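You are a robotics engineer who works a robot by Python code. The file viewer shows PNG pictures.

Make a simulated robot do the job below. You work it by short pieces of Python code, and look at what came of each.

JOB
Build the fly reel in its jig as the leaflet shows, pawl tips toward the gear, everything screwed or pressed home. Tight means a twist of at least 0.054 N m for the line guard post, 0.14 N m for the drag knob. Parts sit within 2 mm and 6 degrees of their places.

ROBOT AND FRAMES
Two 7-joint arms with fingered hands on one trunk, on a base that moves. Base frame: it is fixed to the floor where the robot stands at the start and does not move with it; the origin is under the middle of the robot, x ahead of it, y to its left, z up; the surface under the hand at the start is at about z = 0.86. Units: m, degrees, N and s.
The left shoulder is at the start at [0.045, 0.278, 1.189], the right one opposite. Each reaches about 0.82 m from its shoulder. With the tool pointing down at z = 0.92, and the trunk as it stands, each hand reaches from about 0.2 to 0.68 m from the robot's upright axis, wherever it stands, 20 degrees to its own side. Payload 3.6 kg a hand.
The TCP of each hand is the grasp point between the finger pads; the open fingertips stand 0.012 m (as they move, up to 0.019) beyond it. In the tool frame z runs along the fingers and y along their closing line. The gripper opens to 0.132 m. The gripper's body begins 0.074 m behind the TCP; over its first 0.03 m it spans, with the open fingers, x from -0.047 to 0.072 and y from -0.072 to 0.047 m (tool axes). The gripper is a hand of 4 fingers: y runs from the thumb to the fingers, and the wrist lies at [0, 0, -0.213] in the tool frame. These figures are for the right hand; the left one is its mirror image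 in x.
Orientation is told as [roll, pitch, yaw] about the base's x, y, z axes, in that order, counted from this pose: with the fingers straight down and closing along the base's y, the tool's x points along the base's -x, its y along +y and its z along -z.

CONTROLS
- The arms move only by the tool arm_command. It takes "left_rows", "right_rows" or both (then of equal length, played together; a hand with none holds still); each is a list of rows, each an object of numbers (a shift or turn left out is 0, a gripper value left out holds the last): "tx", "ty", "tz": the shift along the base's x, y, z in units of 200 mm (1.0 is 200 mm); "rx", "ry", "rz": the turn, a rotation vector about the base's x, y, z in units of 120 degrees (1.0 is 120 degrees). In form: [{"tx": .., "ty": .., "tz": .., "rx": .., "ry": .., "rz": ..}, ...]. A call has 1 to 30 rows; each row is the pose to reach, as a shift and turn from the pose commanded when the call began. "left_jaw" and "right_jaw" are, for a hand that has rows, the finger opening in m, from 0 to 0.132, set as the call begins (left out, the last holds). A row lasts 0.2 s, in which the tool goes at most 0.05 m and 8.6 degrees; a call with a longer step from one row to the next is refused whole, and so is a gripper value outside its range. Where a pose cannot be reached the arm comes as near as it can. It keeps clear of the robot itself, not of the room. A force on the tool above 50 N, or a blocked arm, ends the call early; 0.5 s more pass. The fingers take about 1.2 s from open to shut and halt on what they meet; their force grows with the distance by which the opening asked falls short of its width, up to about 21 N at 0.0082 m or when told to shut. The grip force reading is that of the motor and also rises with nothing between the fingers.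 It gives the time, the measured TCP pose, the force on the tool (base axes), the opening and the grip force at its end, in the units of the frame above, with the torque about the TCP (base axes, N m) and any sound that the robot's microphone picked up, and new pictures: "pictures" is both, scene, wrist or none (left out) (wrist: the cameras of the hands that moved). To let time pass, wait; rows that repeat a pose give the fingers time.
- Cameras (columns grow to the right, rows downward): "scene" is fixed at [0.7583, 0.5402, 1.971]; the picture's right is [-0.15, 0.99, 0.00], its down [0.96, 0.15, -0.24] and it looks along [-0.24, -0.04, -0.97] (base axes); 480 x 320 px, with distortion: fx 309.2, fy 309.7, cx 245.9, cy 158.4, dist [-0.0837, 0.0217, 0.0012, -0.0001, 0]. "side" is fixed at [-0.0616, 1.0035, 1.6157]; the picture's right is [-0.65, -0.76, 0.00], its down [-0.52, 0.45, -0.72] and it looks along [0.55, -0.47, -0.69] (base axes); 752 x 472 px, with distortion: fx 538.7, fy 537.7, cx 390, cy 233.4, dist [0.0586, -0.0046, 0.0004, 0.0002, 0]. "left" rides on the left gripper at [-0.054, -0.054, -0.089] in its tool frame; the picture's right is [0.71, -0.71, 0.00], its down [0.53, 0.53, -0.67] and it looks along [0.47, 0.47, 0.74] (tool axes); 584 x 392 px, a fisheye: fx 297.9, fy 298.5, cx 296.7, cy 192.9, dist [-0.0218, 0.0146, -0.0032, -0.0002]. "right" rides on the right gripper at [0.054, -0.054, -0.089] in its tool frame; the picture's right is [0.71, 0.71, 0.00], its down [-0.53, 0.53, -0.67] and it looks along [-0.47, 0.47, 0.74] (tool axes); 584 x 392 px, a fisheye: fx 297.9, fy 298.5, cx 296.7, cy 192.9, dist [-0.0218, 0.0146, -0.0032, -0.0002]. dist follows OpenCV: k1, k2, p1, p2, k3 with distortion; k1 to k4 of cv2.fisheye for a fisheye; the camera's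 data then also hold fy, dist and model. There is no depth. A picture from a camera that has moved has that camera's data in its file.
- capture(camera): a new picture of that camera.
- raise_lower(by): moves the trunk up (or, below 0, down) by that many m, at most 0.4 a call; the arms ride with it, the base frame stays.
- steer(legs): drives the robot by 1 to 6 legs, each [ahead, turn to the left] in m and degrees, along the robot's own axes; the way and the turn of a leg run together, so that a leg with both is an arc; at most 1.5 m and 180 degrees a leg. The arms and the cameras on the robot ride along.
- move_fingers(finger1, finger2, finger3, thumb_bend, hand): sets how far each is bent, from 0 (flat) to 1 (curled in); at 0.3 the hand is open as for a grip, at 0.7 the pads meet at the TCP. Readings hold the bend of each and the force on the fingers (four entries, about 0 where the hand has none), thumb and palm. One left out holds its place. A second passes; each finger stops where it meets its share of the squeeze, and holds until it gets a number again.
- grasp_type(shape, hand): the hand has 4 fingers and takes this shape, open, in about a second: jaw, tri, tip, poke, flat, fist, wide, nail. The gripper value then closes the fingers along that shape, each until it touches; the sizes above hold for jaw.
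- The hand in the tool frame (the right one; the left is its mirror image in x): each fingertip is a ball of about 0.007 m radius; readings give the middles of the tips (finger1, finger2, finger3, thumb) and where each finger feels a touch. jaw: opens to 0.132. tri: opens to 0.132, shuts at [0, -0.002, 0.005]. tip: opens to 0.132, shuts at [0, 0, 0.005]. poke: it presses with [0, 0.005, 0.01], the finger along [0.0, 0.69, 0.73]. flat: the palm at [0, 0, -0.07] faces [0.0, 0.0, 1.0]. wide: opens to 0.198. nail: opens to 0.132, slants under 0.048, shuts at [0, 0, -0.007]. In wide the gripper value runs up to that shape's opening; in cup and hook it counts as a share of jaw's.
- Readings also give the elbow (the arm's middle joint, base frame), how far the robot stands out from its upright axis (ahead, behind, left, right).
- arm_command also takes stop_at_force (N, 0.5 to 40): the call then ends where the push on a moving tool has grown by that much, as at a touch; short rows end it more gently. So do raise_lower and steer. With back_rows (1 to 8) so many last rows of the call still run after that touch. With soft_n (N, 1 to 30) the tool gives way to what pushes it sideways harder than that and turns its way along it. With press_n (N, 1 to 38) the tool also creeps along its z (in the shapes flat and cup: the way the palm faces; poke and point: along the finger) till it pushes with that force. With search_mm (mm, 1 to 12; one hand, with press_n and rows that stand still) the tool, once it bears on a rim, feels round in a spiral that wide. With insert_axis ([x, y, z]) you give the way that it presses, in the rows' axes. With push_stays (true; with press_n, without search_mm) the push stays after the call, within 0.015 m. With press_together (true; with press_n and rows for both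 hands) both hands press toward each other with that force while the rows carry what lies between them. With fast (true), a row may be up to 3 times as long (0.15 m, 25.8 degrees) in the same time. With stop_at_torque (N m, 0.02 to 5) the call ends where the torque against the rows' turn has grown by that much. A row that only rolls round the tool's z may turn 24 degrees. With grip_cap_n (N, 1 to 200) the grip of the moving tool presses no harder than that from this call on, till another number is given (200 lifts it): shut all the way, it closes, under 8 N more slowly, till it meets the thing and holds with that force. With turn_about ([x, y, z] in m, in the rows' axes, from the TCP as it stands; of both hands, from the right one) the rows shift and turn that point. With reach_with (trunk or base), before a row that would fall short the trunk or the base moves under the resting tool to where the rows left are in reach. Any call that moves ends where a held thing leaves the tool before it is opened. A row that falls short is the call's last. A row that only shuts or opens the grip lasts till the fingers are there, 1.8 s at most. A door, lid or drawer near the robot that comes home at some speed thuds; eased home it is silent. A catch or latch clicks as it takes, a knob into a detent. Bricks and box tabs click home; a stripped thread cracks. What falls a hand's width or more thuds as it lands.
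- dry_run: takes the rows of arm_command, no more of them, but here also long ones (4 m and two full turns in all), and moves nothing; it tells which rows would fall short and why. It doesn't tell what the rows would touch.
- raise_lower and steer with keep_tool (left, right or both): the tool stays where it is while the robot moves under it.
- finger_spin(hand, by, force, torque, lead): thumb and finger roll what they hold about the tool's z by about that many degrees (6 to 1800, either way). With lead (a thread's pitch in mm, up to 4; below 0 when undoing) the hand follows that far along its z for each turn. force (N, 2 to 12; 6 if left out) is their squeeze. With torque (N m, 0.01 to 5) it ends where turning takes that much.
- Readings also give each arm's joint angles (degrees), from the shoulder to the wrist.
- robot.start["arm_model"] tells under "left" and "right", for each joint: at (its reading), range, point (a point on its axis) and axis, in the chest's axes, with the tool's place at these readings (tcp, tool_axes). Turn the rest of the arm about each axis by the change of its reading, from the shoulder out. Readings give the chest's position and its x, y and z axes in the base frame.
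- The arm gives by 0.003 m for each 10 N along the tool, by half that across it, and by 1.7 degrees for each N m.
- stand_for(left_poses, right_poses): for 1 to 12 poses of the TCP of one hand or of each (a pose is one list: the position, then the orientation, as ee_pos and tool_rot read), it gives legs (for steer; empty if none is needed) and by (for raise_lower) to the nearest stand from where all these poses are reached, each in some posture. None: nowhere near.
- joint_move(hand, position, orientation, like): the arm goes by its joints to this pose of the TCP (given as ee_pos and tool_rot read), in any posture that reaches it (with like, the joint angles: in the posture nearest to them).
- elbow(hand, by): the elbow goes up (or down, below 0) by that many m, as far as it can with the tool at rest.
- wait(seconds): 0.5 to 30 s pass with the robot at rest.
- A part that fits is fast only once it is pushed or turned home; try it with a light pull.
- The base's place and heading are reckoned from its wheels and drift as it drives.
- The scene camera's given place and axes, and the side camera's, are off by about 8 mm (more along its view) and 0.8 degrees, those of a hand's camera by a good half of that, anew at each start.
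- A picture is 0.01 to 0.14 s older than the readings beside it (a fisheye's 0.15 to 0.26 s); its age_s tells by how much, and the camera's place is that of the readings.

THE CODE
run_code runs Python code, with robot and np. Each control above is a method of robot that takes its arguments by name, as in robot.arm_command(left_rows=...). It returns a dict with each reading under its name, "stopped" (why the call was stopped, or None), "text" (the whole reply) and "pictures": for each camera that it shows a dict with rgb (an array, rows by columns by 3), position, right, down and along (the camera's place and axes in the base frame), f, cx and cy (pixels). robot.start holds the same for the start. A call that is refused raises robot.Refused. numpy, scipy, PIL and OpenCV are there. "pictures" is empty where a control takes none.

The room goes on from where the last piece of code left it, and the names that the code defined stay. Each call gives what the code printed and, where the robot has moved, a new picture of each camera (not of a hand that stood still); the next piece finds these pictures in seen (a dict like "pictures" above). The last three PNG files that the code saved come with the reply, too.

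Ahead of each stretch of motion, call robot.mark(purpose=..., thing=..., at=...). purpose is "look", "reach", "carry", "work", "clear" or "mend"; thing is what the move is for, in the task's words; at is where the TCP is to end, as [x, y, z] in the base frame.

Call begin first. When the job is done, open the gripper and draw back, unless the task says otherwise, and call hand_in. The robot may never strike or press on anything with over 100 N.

Request:
begin()

```text
The code runs in /workdir/runs/start0.
time: 0.0
left_ee_pos: [0.3837, 0.3953, 1.1857]
left_tool_rot: [0.1, 0.0, 0.0]
left_contact_force: [-0.1, -0.8, 1.2]
left_ft_torque: [-0.04, -0.03, 0.02]
left_finger_gap: 0.1321
left_finger_force: 0.1
left_shape: jaw
left_bend: [0.3, 0.3, 0.3, 0.3]
left_finger forces: [0.0, 0.0, 0.0, 0.1, 0.1, 0.0]
left_fingertips: [[-0.0733, -0.0007, 0.0046], [0.0005, 0.0725, 0.0056], [0.0723, 0.0004, 0.005], [-0.0005, -0.0729, 0.0058]]
left_joint angles: [80.2, 86.5, -43.5, 103.8, -69.1, 115.2, -46.9]
left_elbow: [0.175, 0.5493, 1.2678]
right_ee_pos: [0.4178, 0.0409, 1.1398]
right_tool_rot: [0.0, 0.1, 0.0]
right_contact_force: [-0.5, 0.3, -0.1]
right_ft_torque: [0.03, 0.0, 0.01]
right_finger_gap: 0.1315
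right_finger_force: 0.0
right_shape: jaw
right_bend: [0.3, 0.3, 0.3, 0.3]
right_finger forces: [0.0, 0.0, 0.0, 0.0, 0.1, 0.0]
right_fingertips: [[0.0717, 0.0003, 0.0048], [0.0001, 0.0717, 0.0058], [-0.0721, 0.0003, 0.0045], [0.0003, -0.0728, 0.0058]]
right_joint angles: [98.9, 13.9, -49.9, 74.6, 90.3, -113.2, -8.3]
right_elbow: [0.3483, -0.219, 1.24]
trunk travel left (down, up): [-0.45, 0.226]
robot x, y, heading: [-0.0012, -0.0019, 0.0]
stands out: [0.497, 0.25, 0.616, 0.348]
chest position: [0.0052, 0.0004, 1.173]
chest axes: [[0.9998, 0.0, -0.0218], [0.0, 1.0, -0.0001], [0.0218, 0.0001, 0.9998]]
at 0 s; pictures: scene, right, left, side
```

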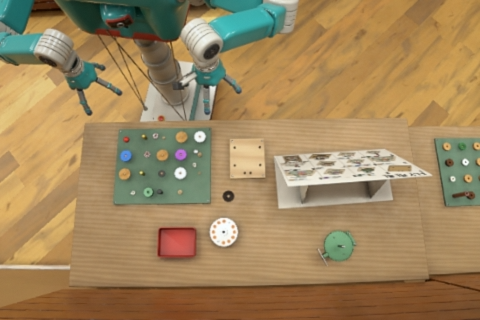

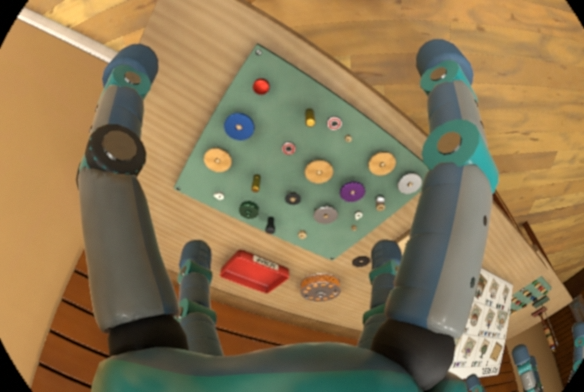

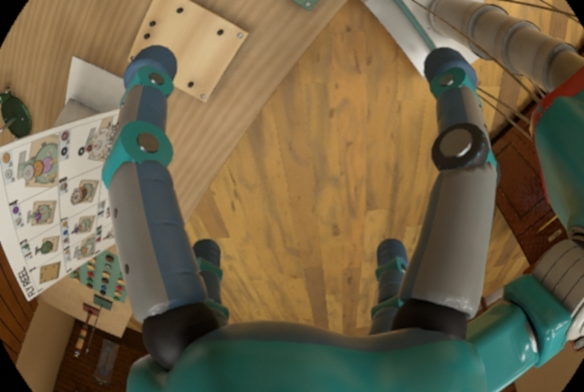

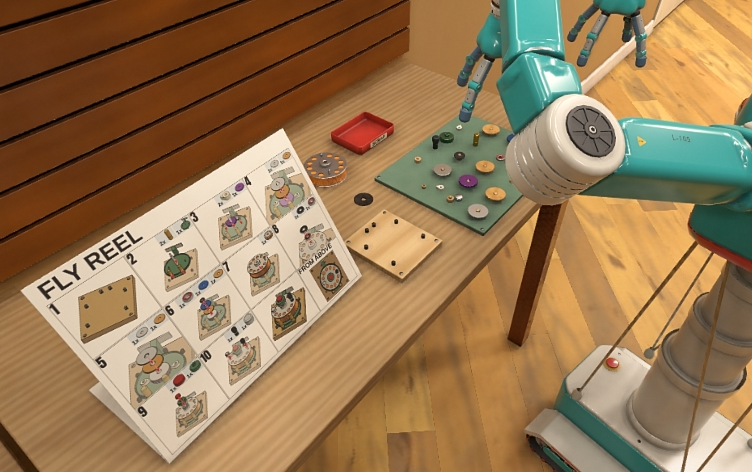

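```python
import numpy as np, cv2, os
from PIL import Image
S=robot.start
print(S.keys())
for k,v in S['pictures'].items():
    print(k,{a:(b if a!='rgb' else b.shape) for a,b in v.items()})
def save(img,name,crop=None,s=1):
    a=img
    if crop: a=a[crop[1]:crop[3],crop[0]:crop[2]]
    a=cv2.resize(a,None,fx=s,fy=s,interpolation=cv2.INTER_CUBIC)
    Image.fromarray(a).save(name)
save(S['pictures']['side']['rgb'],'a.png',(10,120,380,470),4)
save(S['pictures']['side']['rgb'],'b.png',(290,90,560,300),5)
save(S['pictures']['right']['rgb'],'c.png',(160,30,440,310),4)
print(S['arm_model'])
```

```text
dict_keys(['stopped', 'text', 'time', 'left_ee_pos', 'left_tool_rot', 'left_contact_force', 'left_ft_torque', 'left_finger_gap', 'left_finger_force', 'left_shape', 'left_bend', 'left_finger forces', 'left_fingertips', 'left_joint angles', 'left_elbow', 'right_ee_pos', 'right_tool_rot', 'right_contact_force', 'right_ft_torque', 'right_finger_gap', 'right_finger_force', 'right_shape', 'right_bend', 'right_finger forces', 'right_fingertips', 'right_joint angles', 'right_elbow', 'trunk travel left (down, up)', 'robot x, y, heading', 'stands out', 'chest position', 'chest axes', 'pictures', 'arm_model'])
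scene {'position': array([0.7583, 0.5402, 1.971 ]), 'right': array([-0.1538,  0.9881,  0.    ]), 'down': array([ 0.9584,  0.1492, -0.2434]), 'along': array([-0.2405, -0.0374, -0.9699]), 'f': 309.2, 'cx': 245.9, 'cy': 158.4, 'fy': 309.7, 'dist': array([-0.0837,  0.0217,  0.0012, -0.0001,  0.    ]), 'model': 'radial', 'age_s': 0.071, 'rgb': (320, 480, 3)}
right {'position': array([ 0.3652, -0.0141,  1.2282]), 'right': array([-7.074e-01,  7.069e-01,  6.000e-04]), 'down': array([0.5259, 0.5256, 0.6686]), 'along': array([ 0.4722,  0.4733, -0.7437]), 'f': 297.9, 'cx': 296.7, 'cy': 192.9, 'fy': 298.5, 'dist': array([-0.0218,  0.0146, -0.0032, -0.0002]), 'model': 'fisheye', 'age_s': 0.241, 'rgb': (392, 584, 3)}
left {'position': array([0.4386, 0.3417, 1.2762]), 'right': array([-7.077e-01, -7.065e-01,  5.000e-04]), 'down': array([-0.5251,  0.5264,  0.6687]), 'along': array([-0.4727,  0.473 , -0.7436]), 'f': 297.9, 'cx': 296.7, 'cy': 192.9, 'fy': 298.5, 'dist': array([-0.0218,  0.0146, -0.0032, -0.0002]), 'model': 'fisheye', 'age_s': 0.179, 'rgb': (392, 584, 3)}
side {'position': array([-0.0616,  1.0035,  1.6157]), 'right': array([-0.6528, -0.7576,  0.    ]), 'down': array([-0.5242,  0.4516, -0.722 ]), 'along': array([ 0.547 , -0.4713, -0.6919]), 'f': 538.7, 'cx': 390.0, 'cy': 233.4, 'fy': 537.7, 'dist': array([ 0.0586, -0.0046,  0.0004,  0.0002,  0.    ]), 'model': 'radial', 'age_s': 0.074, 'rgb': (472, 752, 3)}
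{'left': {'at': [80.24, 86.46, -43.49, 103.83, -69.12, 115.23, -46.94], 'range': [[-66.0, 170.0], [-23.0, 147.0], [-147.0, 147.0], [2.0, 144.0], [-164.0, 164.0], [-115.0, 115.0], [-172.0, 172.0]], 'point': [[0.0189, 0.2145, 0.0015], [0.0387, 0.2776, 0.0175], [0.0714, 0.3629, 0.038], [0.1696, 0.5499, 0.1007], [0.2448, 0.5159, 0.151], [0.3724, 0.3949, 0.2373], [0.3736, 0.395, 0.1823]], 'axis': [[0.0003, -0.9553, -0.2956], [0.1688, -0.2913, 0.9416], [-0.3487, -0.9112, -0.2194], [0.5527, -0.0108, -0.8333], [-0.6517, 0.6177, -0.4402], [0.6824, 0.7308, 0.0154], [-0.0218, -0.0007, 0.9998]], 'slides': [False, False, False, False, False, False, False], 'tcp': [0.3771, 0.3951, 0.0244], 'tool_axes': [[-0.9998, -0.0003, -0.0218], [-0.0003, 1.0, 0.0007], [0.0218, 0.0007, -0.9998]]}, 'right': {'at': [98.89, 13.86, -49.91, 74.6, 90.32, -113.2, -8.25], 'range': [[-66.0, 170.0], [-23.0, 147.0], [-147.0, 147.0], [2.0, 144.0], [-164.0, 164.0], [-115.0, 115.0], [-172.0, 172.0]], 'point': [[0.0189, -0.2147, 0.0015], [0.0388, -0.2758, 0.0237], [0.1311, -0.2664, 0.0359], [0.3423, -0.2176, 0.0755], [0.3825, -0.138, 0.1129], [0.4067, 0.0401, 0.1906], [0.4079, 0.0401, 0.1356]], 'axis': [[-0.0003, -0.9554, 0.2955], [0.1553, -0.2919, -0.9438], [0.9862, 0.101, 0.1311], [-0.0821, -0.3891, 0.9175], [0.1234, 0.9096, 0.3968], [0.9894, -0.1436, 0.0216], [0.0218, 0.0, -0.9998]], 'slides': [False, False, False, False, False, False, False], 'tcp': [0.4113, 0.0401, -0.0223], 'tool_axes': [[-0.9998, 0.0, -0.0218], [0.0, 1.0, 0.0], [0.0218, 0.0, -0.9998]]}}
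at 0 s; pictures: a.png, b.png, c.png
```

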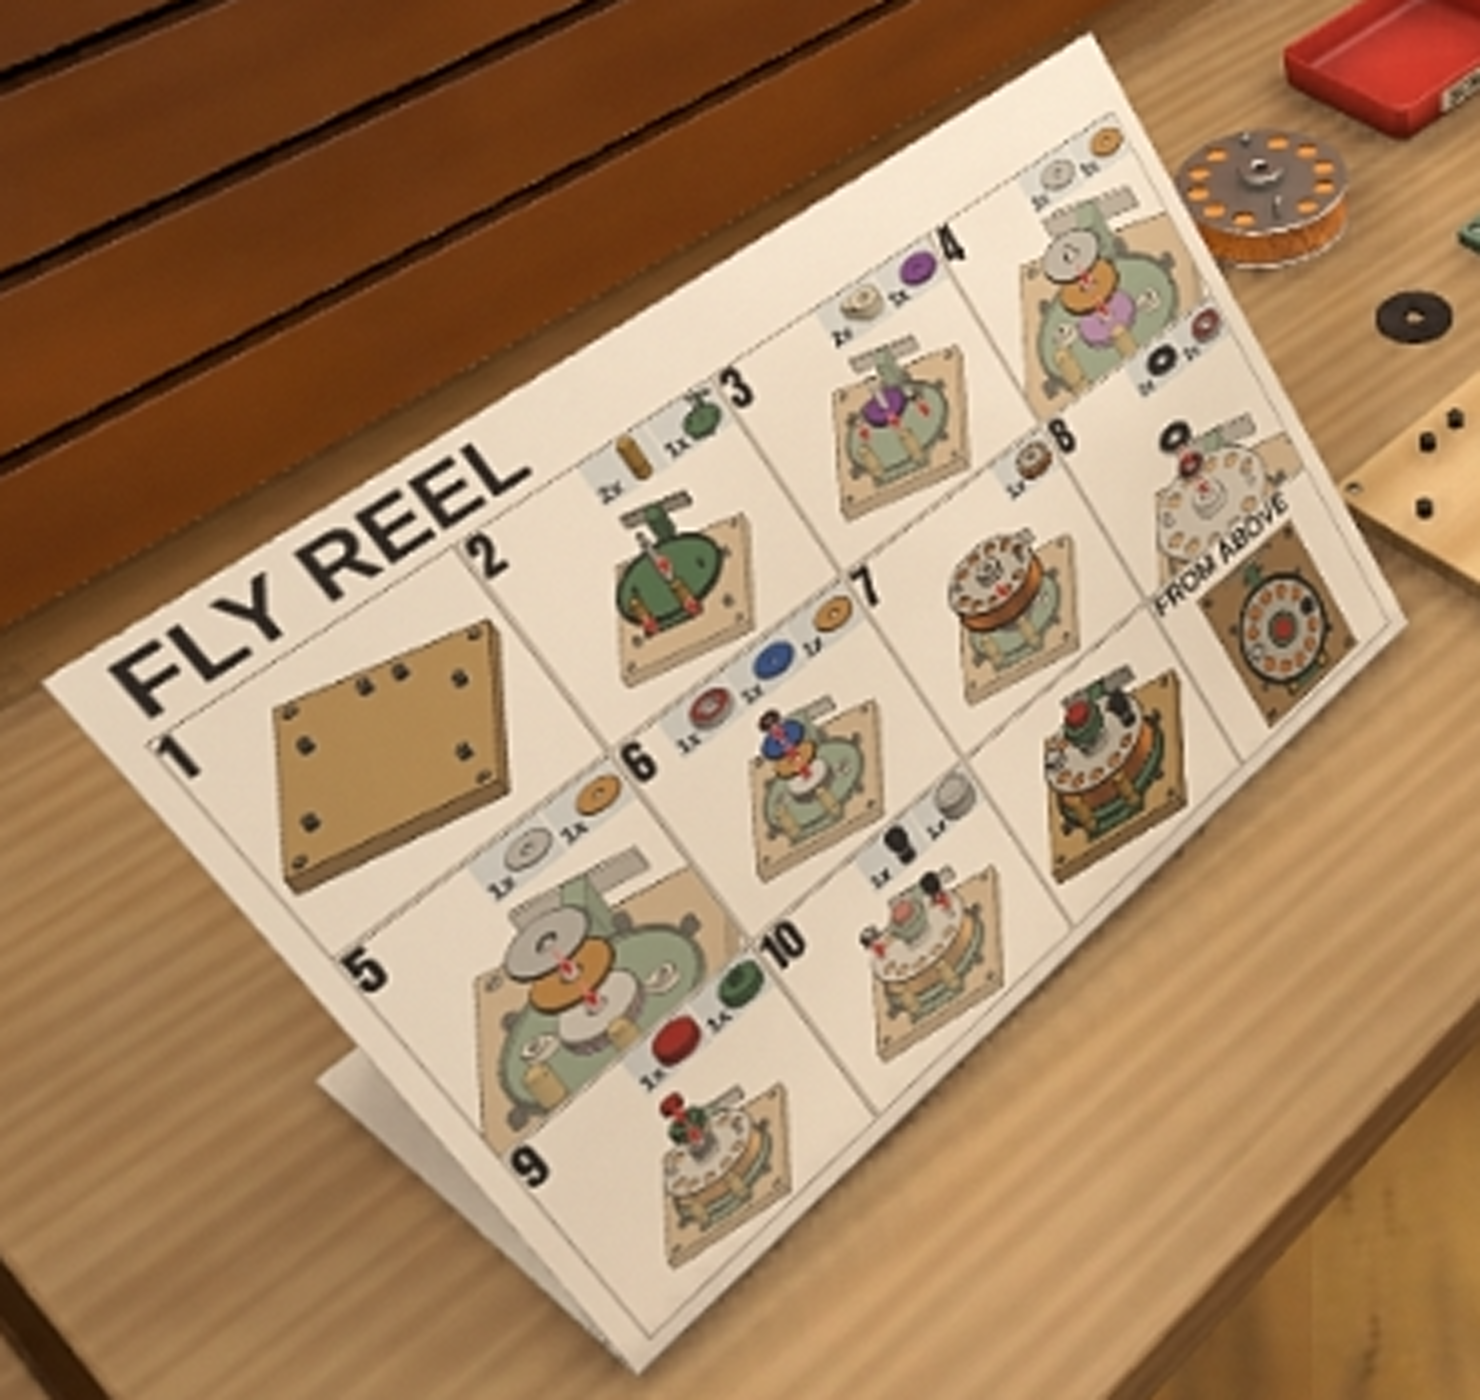

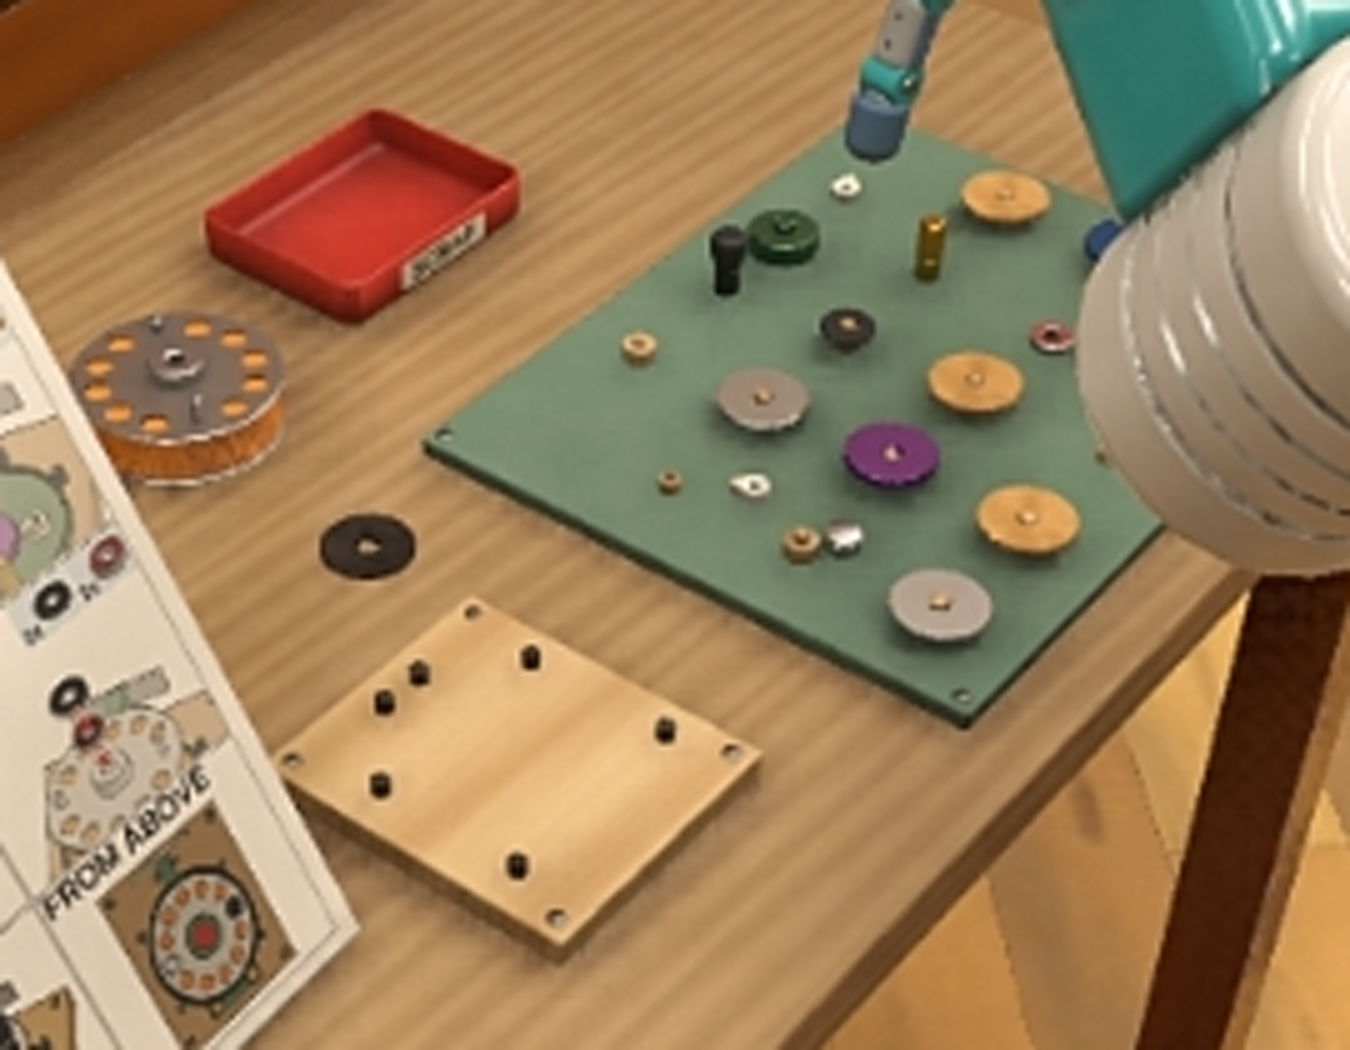

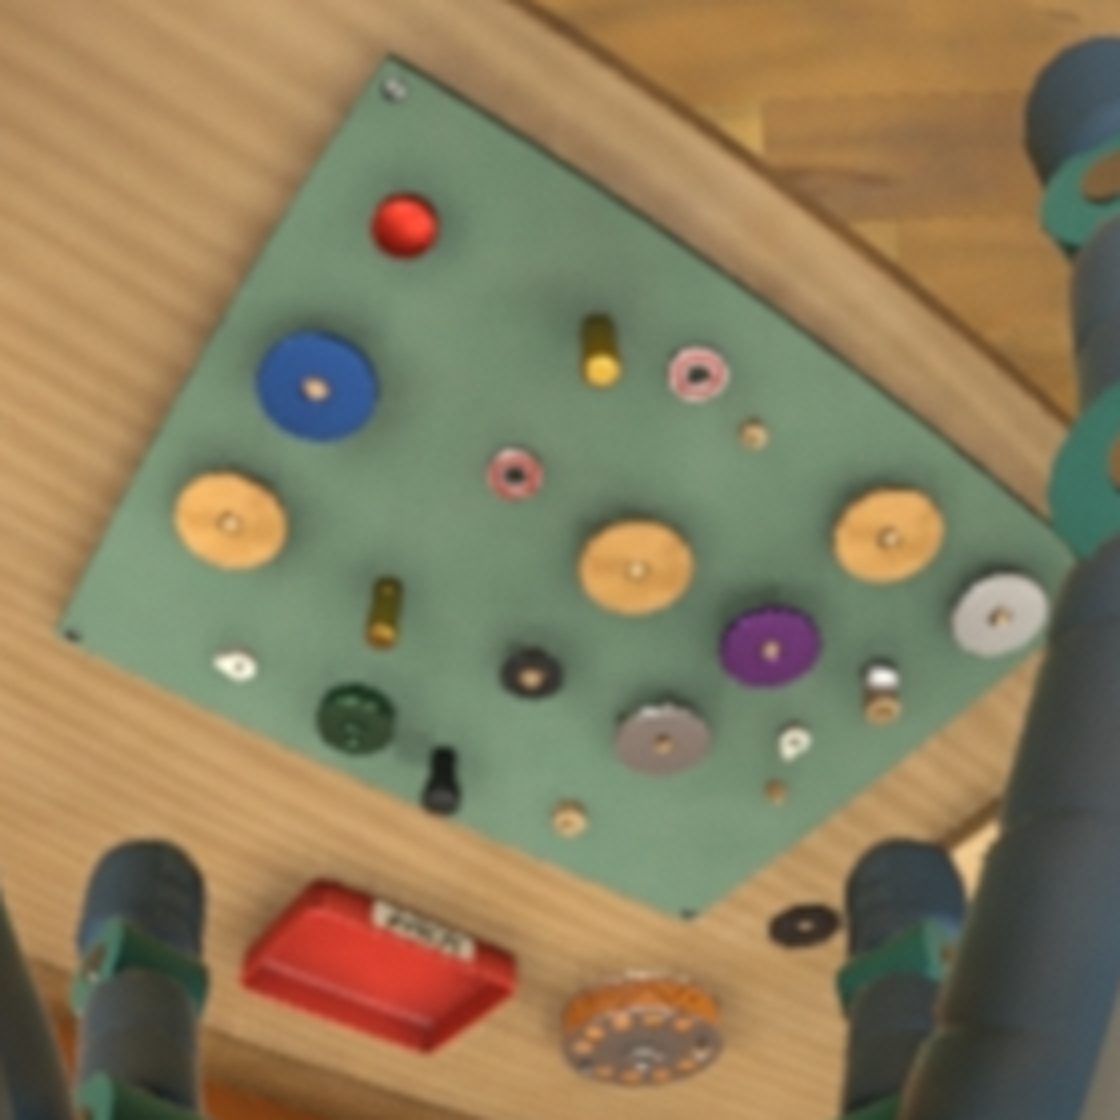

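```python
def avg(cam,n=8):
    ims=[];p=None
    for i in range(n):
        r=robot.capture(camera=cam); p=r['pictures'][cam]; ims.append(p['rgb'].astype(np.float32))
    q=dict(p); q['rgb']=np.clip(np.mean(ims,0),0,255).astype(np.uint8); q['f32']=np.mean(ims,0); q['sd']=np.std(ims,0).mean()
    return q
side0=avg('side'); scene0=avg('scene'); right0=avg('right'); left0=avg('left')
print(side0['sd'],scene0['sd'],right0['sd'])
src=np.float32([[10+44/4,120+682/4],[10+1090/4,120+35/4],[10+1407/4,120+622/4],[10+640/4,120+1372/4]])-0.4
W,H=2100,1500
Hm=cv2.getPerspectiveTransform(src,np.float32([[0,0],[W,0],[W,H],[0,H]]))
w=cv2.warpPerspective(side0['rgb'],Hm,(W,H),flags=cv2.INTER_LANCZOS4)
Image.fromarray(w).save('a.png')
save(scene0['rgb'],'b.png',(60,100,480,300),4)
save(left0['rgb'],'c.png',(0,0,260,320),4)
```

```text
0.6869242 0.690818 3.285766
at 0 s; pictures: b.png, c.png
```

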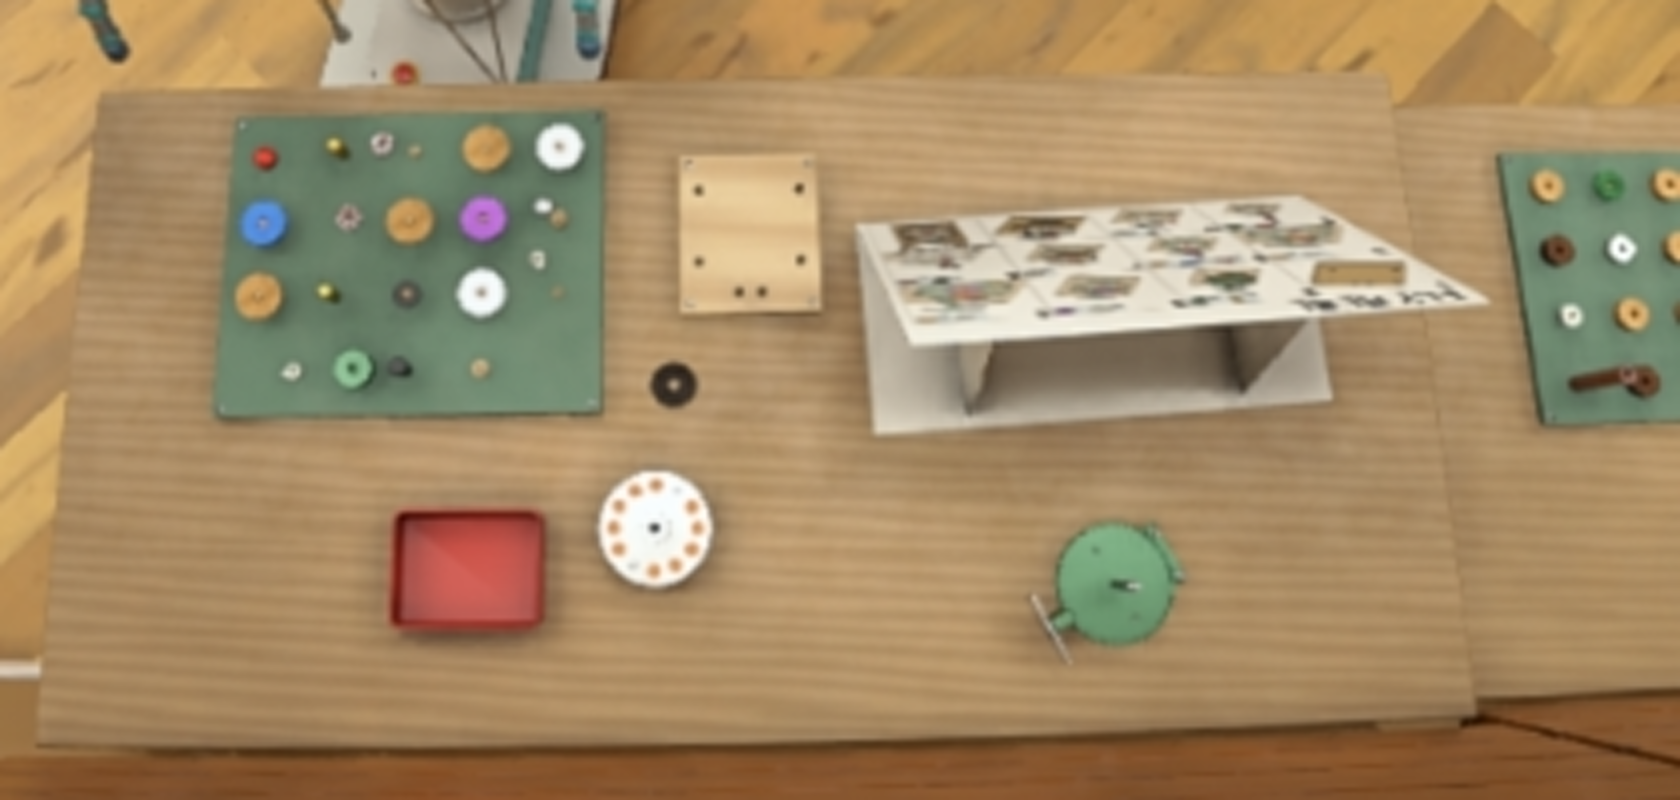

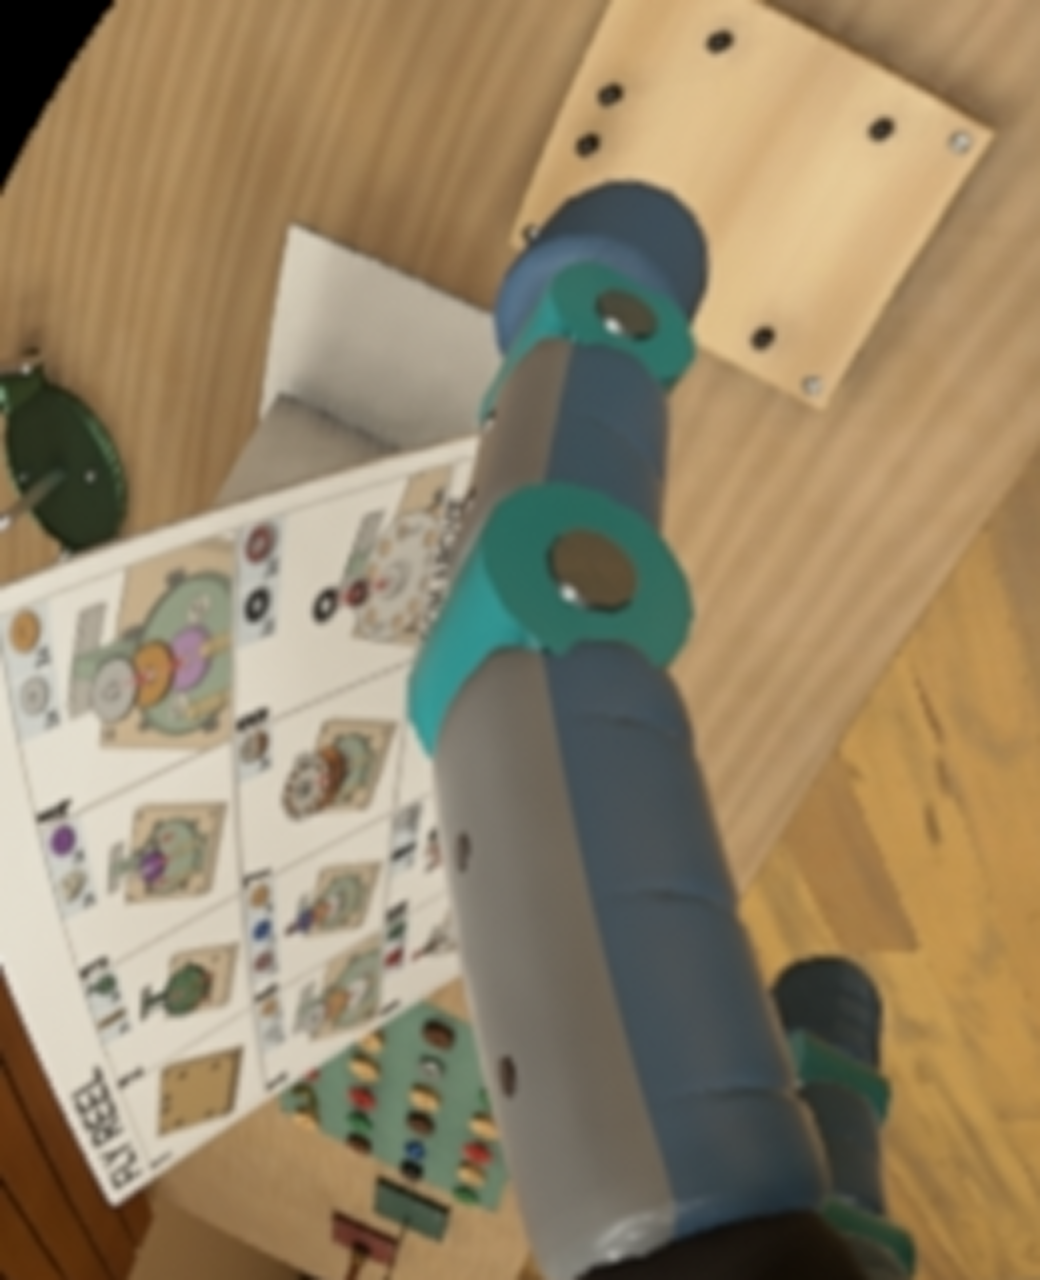

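View /workdir/runs/start0/a.png

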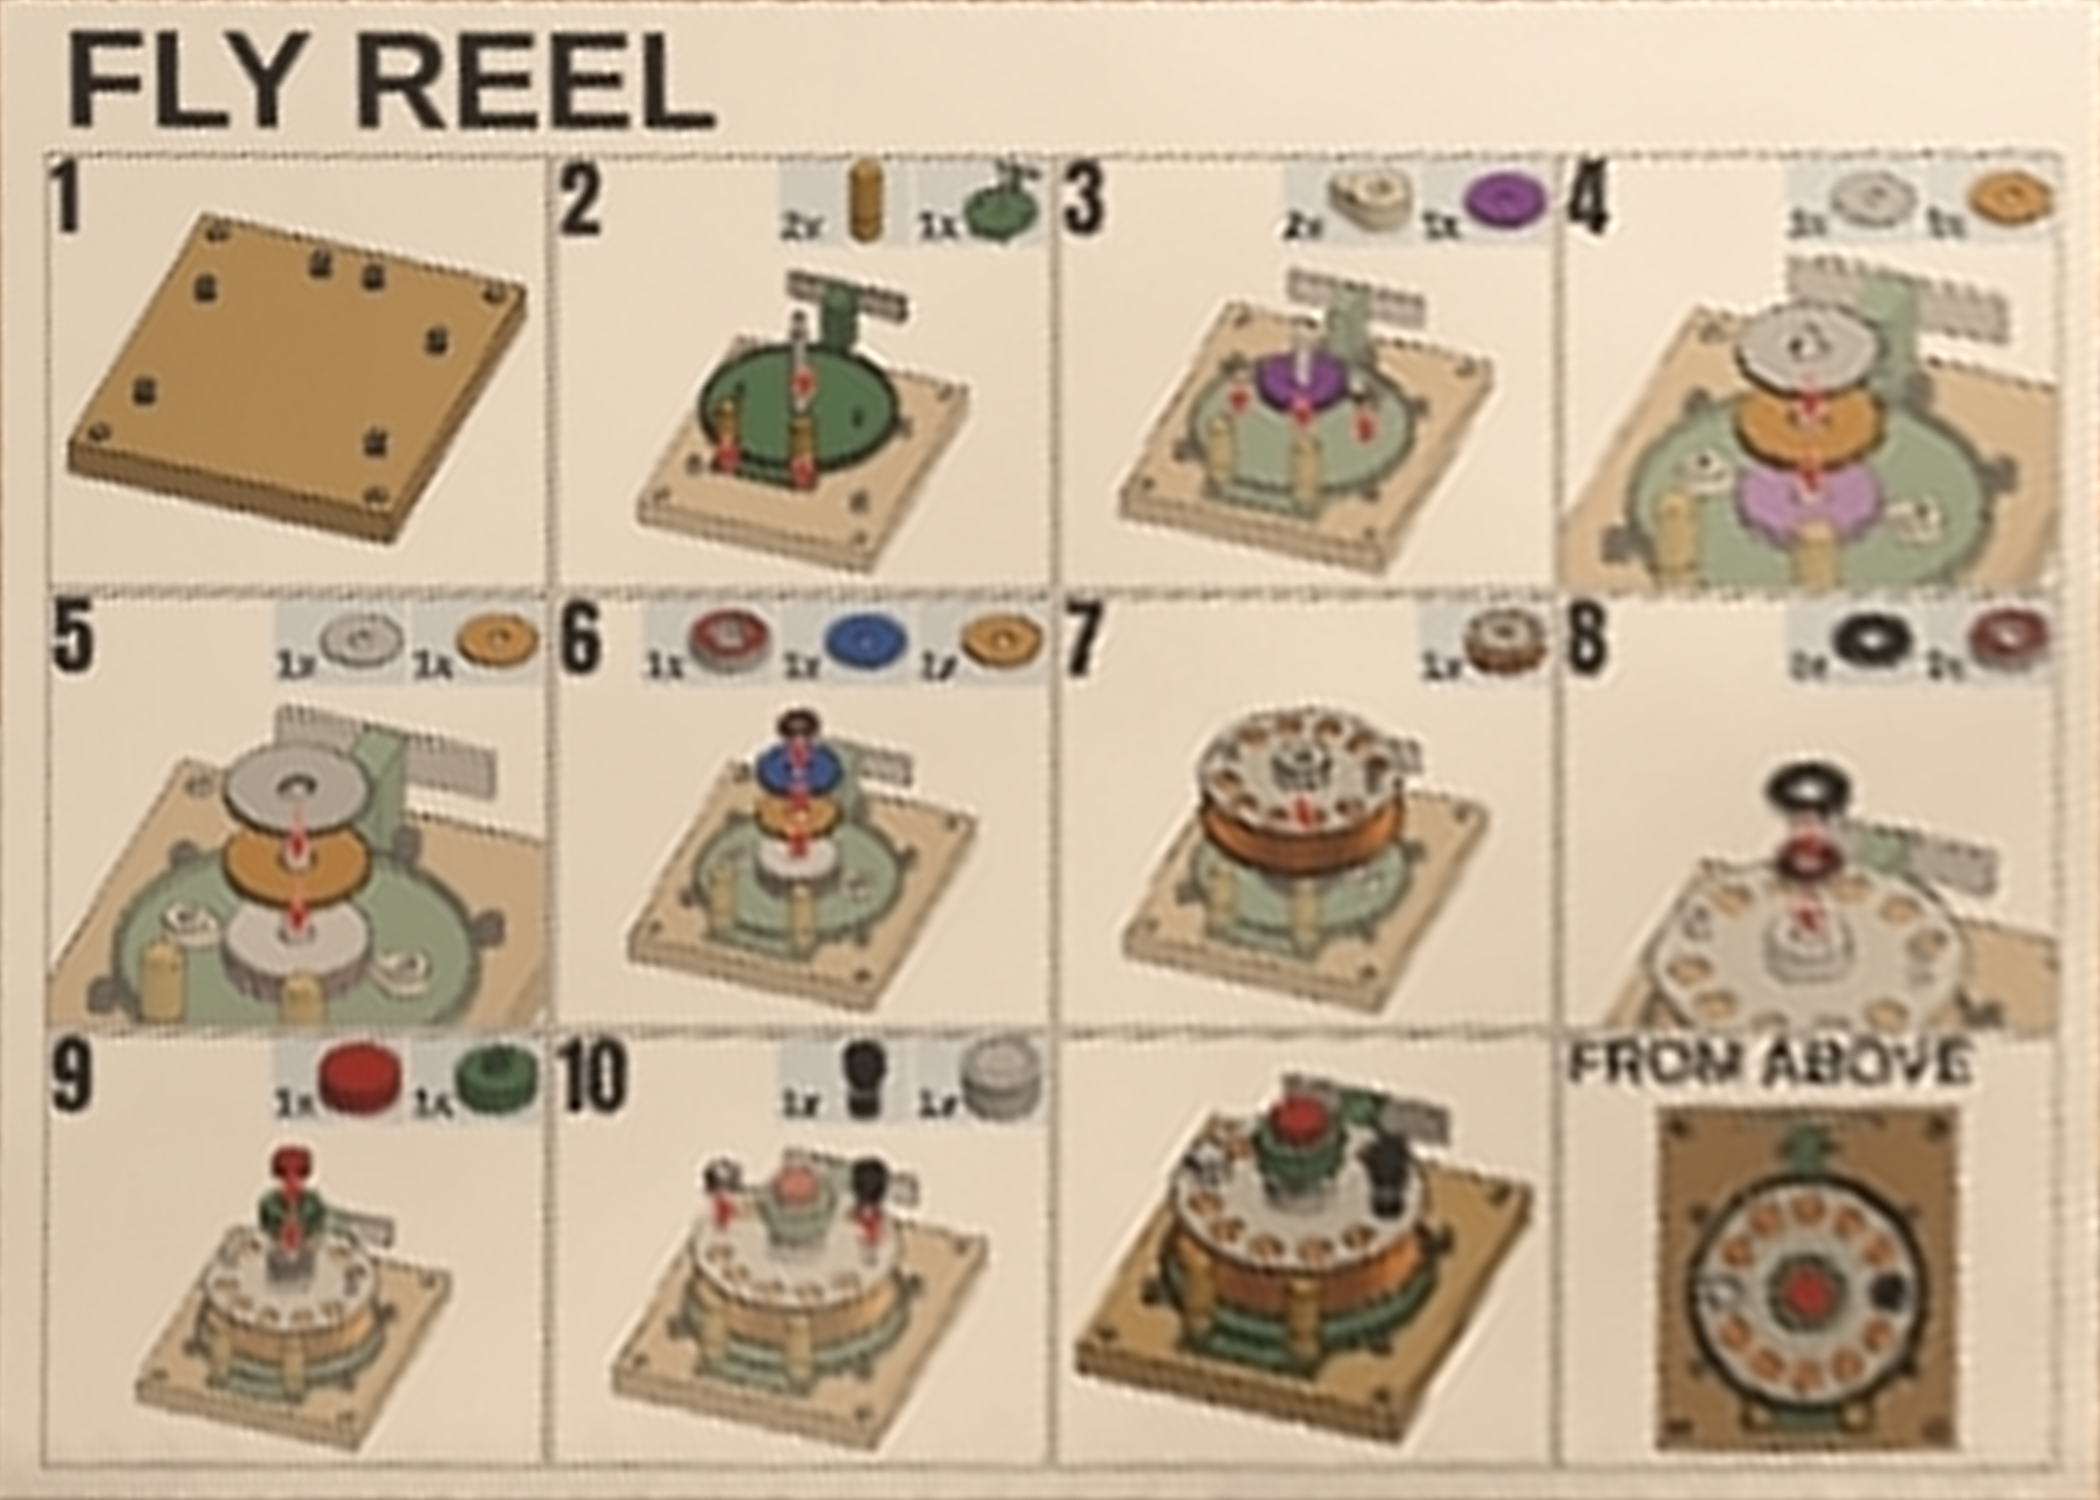

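```python
from scipy.spatial.transform import Rotation as Rot
from scipy.optimize import least_squares
np.set_printoptions(precision=4,suppress=True,linewidth=160)
def camR(c): return np.array([c['right'],c['down'],c['along']],float).T
def orth(M):
    u,s,vt=np.linalg.svd(M); return u@vt
def proj(c,P):
    P=np.atleast_2d(np.asarray(P,float)); X=(P-c['position'])@camR(c)
    d=c['dist']
    if c['model']=='fisheye':
        r=np.hypot(X[:,0],X[:,1])+1e-12; th=np.arctan2(r,X[:,2])
        td=th*(1+d[0]*th**2+d[1]*th**4+d[2]*th**6+d[3]*th**8)
        x=X[:,0]/r*td; y=X[:,1]/r*td
    else:
        a=X[:,0]/X[:,2]; b=X[:,1]/X[:,2]; r2=a*a+b*b
        k=1+d[0]*r2+d[1]*r2**2+d[4]*r2**3
        x=a*k+2*d[2]*a*b+d[3]*(r2+2*a*a); y=b*k+d[2]*(r2+2*b*b)+2*d[3]*a*b
    return np.c_[c['f']*x+c['cx'],c['fy']*y+c['cy']]
def ray(c,uv):
    uv=np.atleast_2d(np.asarray(uv,float)); x=(uv[:,0]-c['cx'])/c['f']; y=(uv[:,1]-c['cy'])/c['fy']; d=c['dist']
    if c['model']=='fisheye':
        td=np.hypot(x,y)+1e-12; th=td.copy()
        for i in range(20): th=td/(1+d[0]*th**2+d[1]*th**4+d[2]*th**6+d[3]*th**8)
        v=np.c_[x/td*np.sin(th),y/td*np.sin(th),np.cos(th)]
    else:
        a,b=x.copy(),y.copy()
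        for i in range(30):
            r2=a*a+b*b;k=1+d[0]*r2+d[1]*r2**2+d[4]*r2**3
            a,b=(x-(2*d[2]*a*b+d[3]*(r2+2*a*a)))/k,(y-(d[2]*(r2+2*b*b)+2*d[3]*a*b))/k
        v=np.c_[a,b,np.ones_like(a)]; v/=np.linalg.norm(v,axis=1)[:,None]
    return v@camR(c).T
def onz(c,uv,z):
    v=ray(c,uv); t=(z-c['position'][2])/v[:,2]; return (c['position']+v*t[:,None]).squeeze()
def tri(obs):
    A=np.zeros((3,3));b=np.zeros(3)
    for c,uv in obs:
        v=ray(c,uv)[0]; M=np.eye(3)-np.outer(v,v); A+=M; b+=M@c['position']
    P=np.linalg.solve(A,b)
    return P,[np.round(proj(c,P)[0]-uv,1) for c,uv in obs]
def unc(p,crop,s): return (np.array(p,float)+0.5)/s-0.5+np.array(crop[:2])
sc=lambda *p: unc(p,(60,100),4); sd=lambda *p: unc(p,(290,90),5); rt=lambda *p: unc(p,(160,30),4); lf=lambda *p: unc(p,(0,0),4)
F={
'matscrew_NL':dict(scene=sc(596,119),side=sd(961,694)),
'matscrew_FL':dict(scene=sc(593,402),side=sd(445,433),right=rt(688,912)),
'matscrew_NR':dict(scene=sc(243,124),right=rt(394,89)),
'matscrew_FR':dict(scene=sc(222,408),right=rt(72,635)),
'gear':dict(scene=sc(483,218),side=sd(892,453),right=rt(771,650)),
'steelA':dict(scene=sc(560,147),side=sd(940,602),right=rt(1001,616)),
'steelB':dict(scene=sc(481,292),side=sd(763,396),right=rt(663,744)),
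'corkA':dict(scene=sc(486,148),side=sd(1028,517),right=rt(890,539)),
'corkB':dict(scene=sc(409,220),side=sd(976,379),right=rt(637,569)),
'corkC':dict(scene=sc(258,297),side=sd(1006,194),right=rt(230,523)),
'blue':dict(scene=sc(263,223),right=rt(316,388)),
'spring':dict(scene=sc(407,293),side=sd(848,324),right=rt(532,677)),
'knob':dict(scene=sc(352,368),side=sd(785,227),right=rt(353,733)),
'handle':dict(scene=sc(397,367),side=sd(728,238),right=rt(441,800)),
'postA':dict(scene=sc(334,146),right=rt(603,371)),
'postB':dict(scene=sc(325,291),side=sd(932,221),right=rt(382,634)),
'bearA':dict(scene=sc(381,143),right=rt(698,374)),
'bearB':dict(scene=sc(348,217),side=sd(1052,336),right=rt(515,475)),
'cap':dict(scene=sc(264,157),right=rt(405,228)),
'pawlA':dict(scene=sc(537,259),side=sd(753,485),right=rt(795,742)),
'pawlB':dict(scene=sc(291,371),side=sd(847,186),right=rt(238,665)),
'weight':dict(scene=sc(542,206),side=sd(843,533),right=rt(882,678)),
'spool':dict(scene=sc(654,527),side=sd(175,358),right=rt(646,1062)),
'blackw':dict(scene=sc(674,384),side=sd(368,546),right=rt(805,926)),
'pinNR':dict(scene=sc(699,190),side=sd(665,728),left=lf(881,128)),
'pinNL':dict(scene=sc(799,188),side=sd(517,864),left=lf(763,338)),
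'pinFR':dict(scene=sc(699,261),side=sd(531,656),left=lf(720,41)),
'pinFL':dict(scene=sc(801,260),side=sd(380,784)),
'pinS1':dict(scene=sc(739,292),side=sd(419,672),left=lf(611,94)),
'pinS2':dict(scene=sc(762,292),side=sd(384,701),left=lf(588,144)),
'jscrNR':dict(scene=sc(688,163),side=sd(731,750),left=lf(961,141)),
'jscrNL':dict(scene=sc(808,162),side=sd(557,917),left=lf(813,385)),
}
C0=dict(scene=scene0,side=side0,right=right0,left=left0)
for k,o in F.items():
    P,e=tri([(C0[c],uv) for c,uv in o.items()]); print(k,P,e)
print('frame',onz(scene0,sc(1115,584),0.86),'foot',onz(scene0,sc(1033,596),0.89),onz(scene0,sc(1070,662),0.89))
for nm,a,b in [('leafTL',sc(1489,301),np.array([10+44/4,120+682/4])),('leafTR',sc(912,345),np.array([10+1090/4,120+35/4])),('leafBR',sc(857,225),np.array([10+1407/4,120+622/4])),('leafBL',sc(1302,196),np.array([10+640/4,120+1372/4]))]:
    print(nm,tri([(scene0,a),(side0,b)]))
for p in [(100,94),(1385,74),(1475,712),(38,745)]: print('table',onz(scene0,sc(*p),0.855))
```

```text
matscrew_NL [0.4058 0.3508 0.8851] [array([1.5, 1.6]), array([ 3.8, -1.2])]
matscrew_FL [0.667  0.393  0.8764] [array([0.8, 2.8]), array([5.5, 1.6]), array([1.2, 2.4])]
matscrew_NR [0.4575 0.0179 0.8915] [array([-0.2,  0.1]), array([0.8, 0. ])]
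matscrew_FR [0.7162 0.0619 0.8814] [array([-0., -0.]), array([0., 0.])]
gear [0.5196 0.2656 0.8904] [array([0.7, 2.4]), array([5. , 0.5]), array([1.2, 2.3])]
steelA [0.442  0.3206 0.8876] [array([0.5, 2.4]), array([4.8, 0.6]), array([1.4, 2.1])]
steelB [0.5862 0.2774 0.8881] [array([0.8, 2.4]), array([5. , 0.8]), array([0.9, 2.5])]
corkA [0.4538 0.254  0.8901] [array([0.6, 2.3]), array([4.7, 0.2]), array([1.4, 2. ])]
corkB [0.5311 0.1991 0.8909] [array([0.7, 2.2]), array([5. , 0.6]), array([0.7, 2.9])]
corkC [0.6206 0.0793 0.892 ] [array([0.9, 1.8]), array([4.5, 0.9]), array([-0.5,  3.6])]
blue [0.5479 0.0638 0.8966] [array([-0., -0.]), array([0., 0.])]
spring [0.5975 0.2114 0.8895] [array([0.7, 2.4]), array([5., 1.]), array([0.8, 3.1])]
knob [0.6708 0.179  0.8918] [array([1. , 2.3]), array([4.7, 0.8]), array([0.4, 2.7])]
handle [0.665  0.2229 0.906 ] [array([1. , 2.3]), array([5.1, 1.4]), array([0.1, 3.3])]
postA [0.4724 0.1181 0.9149] [array([-0.2,  0.2]), array([ 1. , -0.1])]
postB [0.6093 0.1451 0.9096] [array([0.8, 2.2]), array([5.1, 1.3]), array([-0.2,  4.1])]
bearA [0.458  0.1509 0.8913] [array([-0.5,  0.5]), array([ 2.2, -0.3])]
bearB [0.5356 0.1415 0.8857] [array([0.9, 2.2]), array([4.9, 0.2]), array([0.5, 2.8])]
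cap [0.4867 0.0485 0.8962] [array([-0.1,  0. ]), array([0.3, 0. ])]
pawlA [0.548  0.3207 0.8838] [array([0.9, 2.5]), array([5.2, 0.7]), array([0.9, 2.3])]
pawlB [0.6811 0.1242 0.886 ] [array([1.2, 2.2]), array([4.9, 1. ]), array([-0.4,  3.3])]
weight [0.4991 0.3157 0.885 ] [array([0.8, 2.5]), array([5.4, 0.7]), array([0.9, 2.5])]
spool [0.764  0.4677 0.8984] [array([1.3, 2.7]), array([5.6, 1.8]), array([0.6, 2.1])]
blackw [0.6388 0.4607 0.8669] [array([0.9, 2.7]), array([5.4, 1.3]), array([1.2, 1.9])]
pinNR [0.4605 0.4587 0.8938] [array([1.9, 1.5]), array([ 4.6, -1. ]), array([-0.5, -0.7])]
pinNL [0.445  0.5475 0.891 ] [array([1.8, 1.8]), array([ 5., -1.]), array([-0.2,  0.3])]
pinFR [0.5246 0.4697 0.8924] [array([2.1, 1.4]), array([ 5.1, -0.5]), array([-1.7, -1.1])]
pinFL [0.5105 0.5596 0.8911] [array([2. , 1.7]), array([ 4.8, -1. ])]
pinS1 [0.5467 0.5089 0.8909] [array([2. , 1.4]), array([ 5.3, -0.1]), array([-2.1, -0.7])]
pinS2 [0.5436 0.5293 0.89  ] [array([2. , 1.4]), array([ 5.4, -0.2]), array([-1.8, -0.5])]
jscrNR [0.4369 0.4454 0.8917] [array([2.1, 1.7]), array([ 4.8, -1.3]), array([ 0.1, -0.7])]
jscrNL [0.4186 0.552  0.8876] [array([1.7, 1.8]), array([ 4.7, -1.1]), array([0.3, 0.6])]
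frame [0.7436 0.8659 0.86  ] foot [0.7639 0.7883 0.89  ] [0.813  0.8252 0.89  ]
leafTL (array([0.5176, 1.0471, 1.1321]), [array([3.2, 1. ]), array([ 9.4, -0. ])])
leafTR (array([0.6136, 0.6399, 1.134 ]), [array([2.5, 1.8]), array([ 5.2, -0.6])])
leafBR (array([0.4669, 0.6051, 0.8783]), [array([1.9, 1.5]), array([ 4.7, -1. ])])
leafBL (array([0.3718, 1.0132, 0.878 ]), [array([1.8, 0.8]), array([ 5.6, -1.1])])
table [ 0.4377 -0.1503  0.855 ]
table [0.2226 1.0953 0.855 ]
table [0.8085 1.1973 0.855 ]
table [ 1.0285 -0.0423  0.855 ]
at 0 s; pictures: none, as the robot has not moved
```

```python
def adj(c,p):
    q=dict(c); R=camR(c); R=orth(R)@Rot.from_rotvec(p[3:6]).as_matrix()
    q['position']=np.array(c['position'])+orth(camR(c))@p[:3]; q['right'],q['down'],q['along']=R.T; return q
names=list(F); cams=list(C0)
sig={'scene':[.006,.006,.012,.01,.01,.01],'side':[.006,.006,.012,.01,.01,.01],'right':[.003,.003,.004,.005,.005,.005],'left':[.003,.003,.004,.005,.005,.005]}
def res(x):
    cs={c:adj(C0[c],x[6*i:6*i+6]) for i,c in enumerate(cams)}; r=[x[6*i:6*i+6]/sig[c] for i,c in enumerate(cams)]
    P=x[24:].reshape(-1,3)
    for k,p in zip(names,P):
        for c,uv in F[k].items(): r.append((proj(cs[c],p)[0]-uv)/0.35)
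    zz=np.array([P[names.index(k),2] for k in names if k.startswith('mats')]); r.append((zz-zz.mean())/0.0005)
    zz=np.array([P[names.index(k),2] for k in names if k.startswith('pin')]); r.append((zz-zz.mean())/0.0005)
    zz=np.array([P[names.index(k),2] for k in names if k.startswith('cork')]); r.append((zz-zz.mean())/0.0005)
    return np.concatenate(r)
x0=np.r_[np.zeros(24),np.concatenate([tri([(C0[c],uv) for c,uv in F[k].items()])[0] for k in names])]
s=least_squares(res,x0,loss='soft_l1'); print(s.cost, s.x[:24].reshape(4,6))
CA={c:adj(C0[c],s.x[6*i:6*i+6]) for i,c in enumerate(cams)}
P0={k:p for k,p in zip(names,s.x[24:].reshape(-1,3))}
for k in names: print(k,P0[k])
print('frame',onz(CA['scene'],sc(1115,584),0.86))
LF={}
for nm,a,b in [('leafTL',sc(1489,301),np.array([10+44/4,120+682/4])),('leafTR',sc(912,345),np.array([10+1090/4,120+35/4])),('leafBR',sc(857,225),np.array([10+1407/4,120+622/4])),('leafBL',sc(1302,196),np.array([10+640/4,120+1372/4]))]:
    LF[nm]=tri([(CA['scene'],a),(CA['side'],b)]); print(nm,LF[nm])
for p in [(100,94),(1385,74),(1475,712),(38,745)]: print('table',onz(CA['scene'],sc(*p),0.855))
save(side0['rgb'],'a.png',(440,0,752,472),3)
save(scene0['rgb'],'b.png',(0,0,320,140),5)
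print(robot.stand_for(left_poses=[[0.745,0.865,0.90,0,0,0]]))
print(robot.stand_for(right_poses=[[0.745,0.865,0.90,0,0,0]]))
```

```text
17.40486376162736 [[ 0.004   0.0011  0.0009 -0.0104  0.0043  0.0018]
 [-0.0016  0.0036  0.0098 -0.004   0.0068  0.0062]
 [ 0.0011 -0.0003 -0.0006 -0.0028  0.0036  0.0028]
 [ 0.0007 -0.0007 -0.006   0.0033  0.0027 -0.0032]]
matscrew_NL [0.4067 0.3524 0.8696]
matscrew_FL [0.669  0.3973 0.8696]
matscrew_NR [0.4626 0.0216 0.8696]
matscrew_FR [0.7263 0.0669 0.8697]
gear [0.5207 0.2709 0.8815]
steelA [0.4422 0.3267 0.8796]
steelB [0.5876 0.2821 0.8797]
corkA [0.4541 0.2598 0.8808]
corkB [0.5321 0.2037 0.8807]
corkC [0.622  0.0815 0.8806]
blue [0.5553 0.0698 0.8806]
spring [0.5992 0.2152 0.8799]
knob [0.6728 0.1821 0.8827]
handle [0.6665 0.2266 0.8971]
postA [0.4775 0.1262 0.8992]
postB [0.6108 0.1483 0.8986]
bearA [0.4632 0.1595 0.8758]
bearB [0.537  0.1454 0.8741]
cap [0.4925 0.054  0.8772]
pawlA [0.549  0.3263 0.8759]
pawlB [0.6831 0.127  0.8755]
weight [0.4996 0.3216 0.8769]
spool [0.7656 0.4715 0.8931]
blackw [0.6404 0.4655 0.8611]
pinNR [0.4636 0.4605 0.8781]
pinNL [0.448  0.5511 0.878 ]
pinFR [0.5289 0.4715 0.8779]
pinFL [0.5136 0.5623 0.8779]
pinS1 [0.5513 0.5111 0.8779]
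pinS2 [0.5479 0.5319 0.8778]
jscrNR [0.4396 0.447  0.8756]
jscrNL [0.4212 0.5556 0.8748]
frame [0.7554 0.876  0.86  ]
leafTL (array([0.5239, 1.0495, 1.1249]), [array([-0.4, -0.1]), array([-1.2, -0. ])])
leafTR (array([0.6163, 0.6419, 1.1227]), [array([-0.2, -0.2]), array([-0.5,  0.1])])
leafBR (array([0.4704, 0.6083, 0.8651]), [array([-0.2, -0.1]), array([-0.4,  0.1])])
leafBL (array([0.3786, 1.0178, 0.8684]), [array([-0.7, -0.3]), array([-2.2,  0.4])])
table [ 0.449  -0.1345  0.855 ]
table [0.2367 1.1051 0.855 ]
table [0.8214 1.2089 0.855 ]
table [ 1.0376 -0.0322  0.855 ]
{'stopped': None, 'text': 'legs: [[0.0, 59.0], [0.4373, 0.0], [0.0, -74.0]]\nby: 0.0', 'legs': [[0.0, 59.0], [0.4373, 0.0], [0.0, -74.0]], 'by': 0.0, 'pictures': {}}
{'stopped': None, 'text': 'legs: [[0.0, 69.4], [0.6408, 0.0], [0.0, -9.4]]\nby: 0.0', 'legs': [[0.0, 69.4], [0.6408, 0.0], [0.0, -9.4]], 'by': 0.0, 'pictures': {}}
at 0 s; pictures: scene, side, a.png, b.png
```

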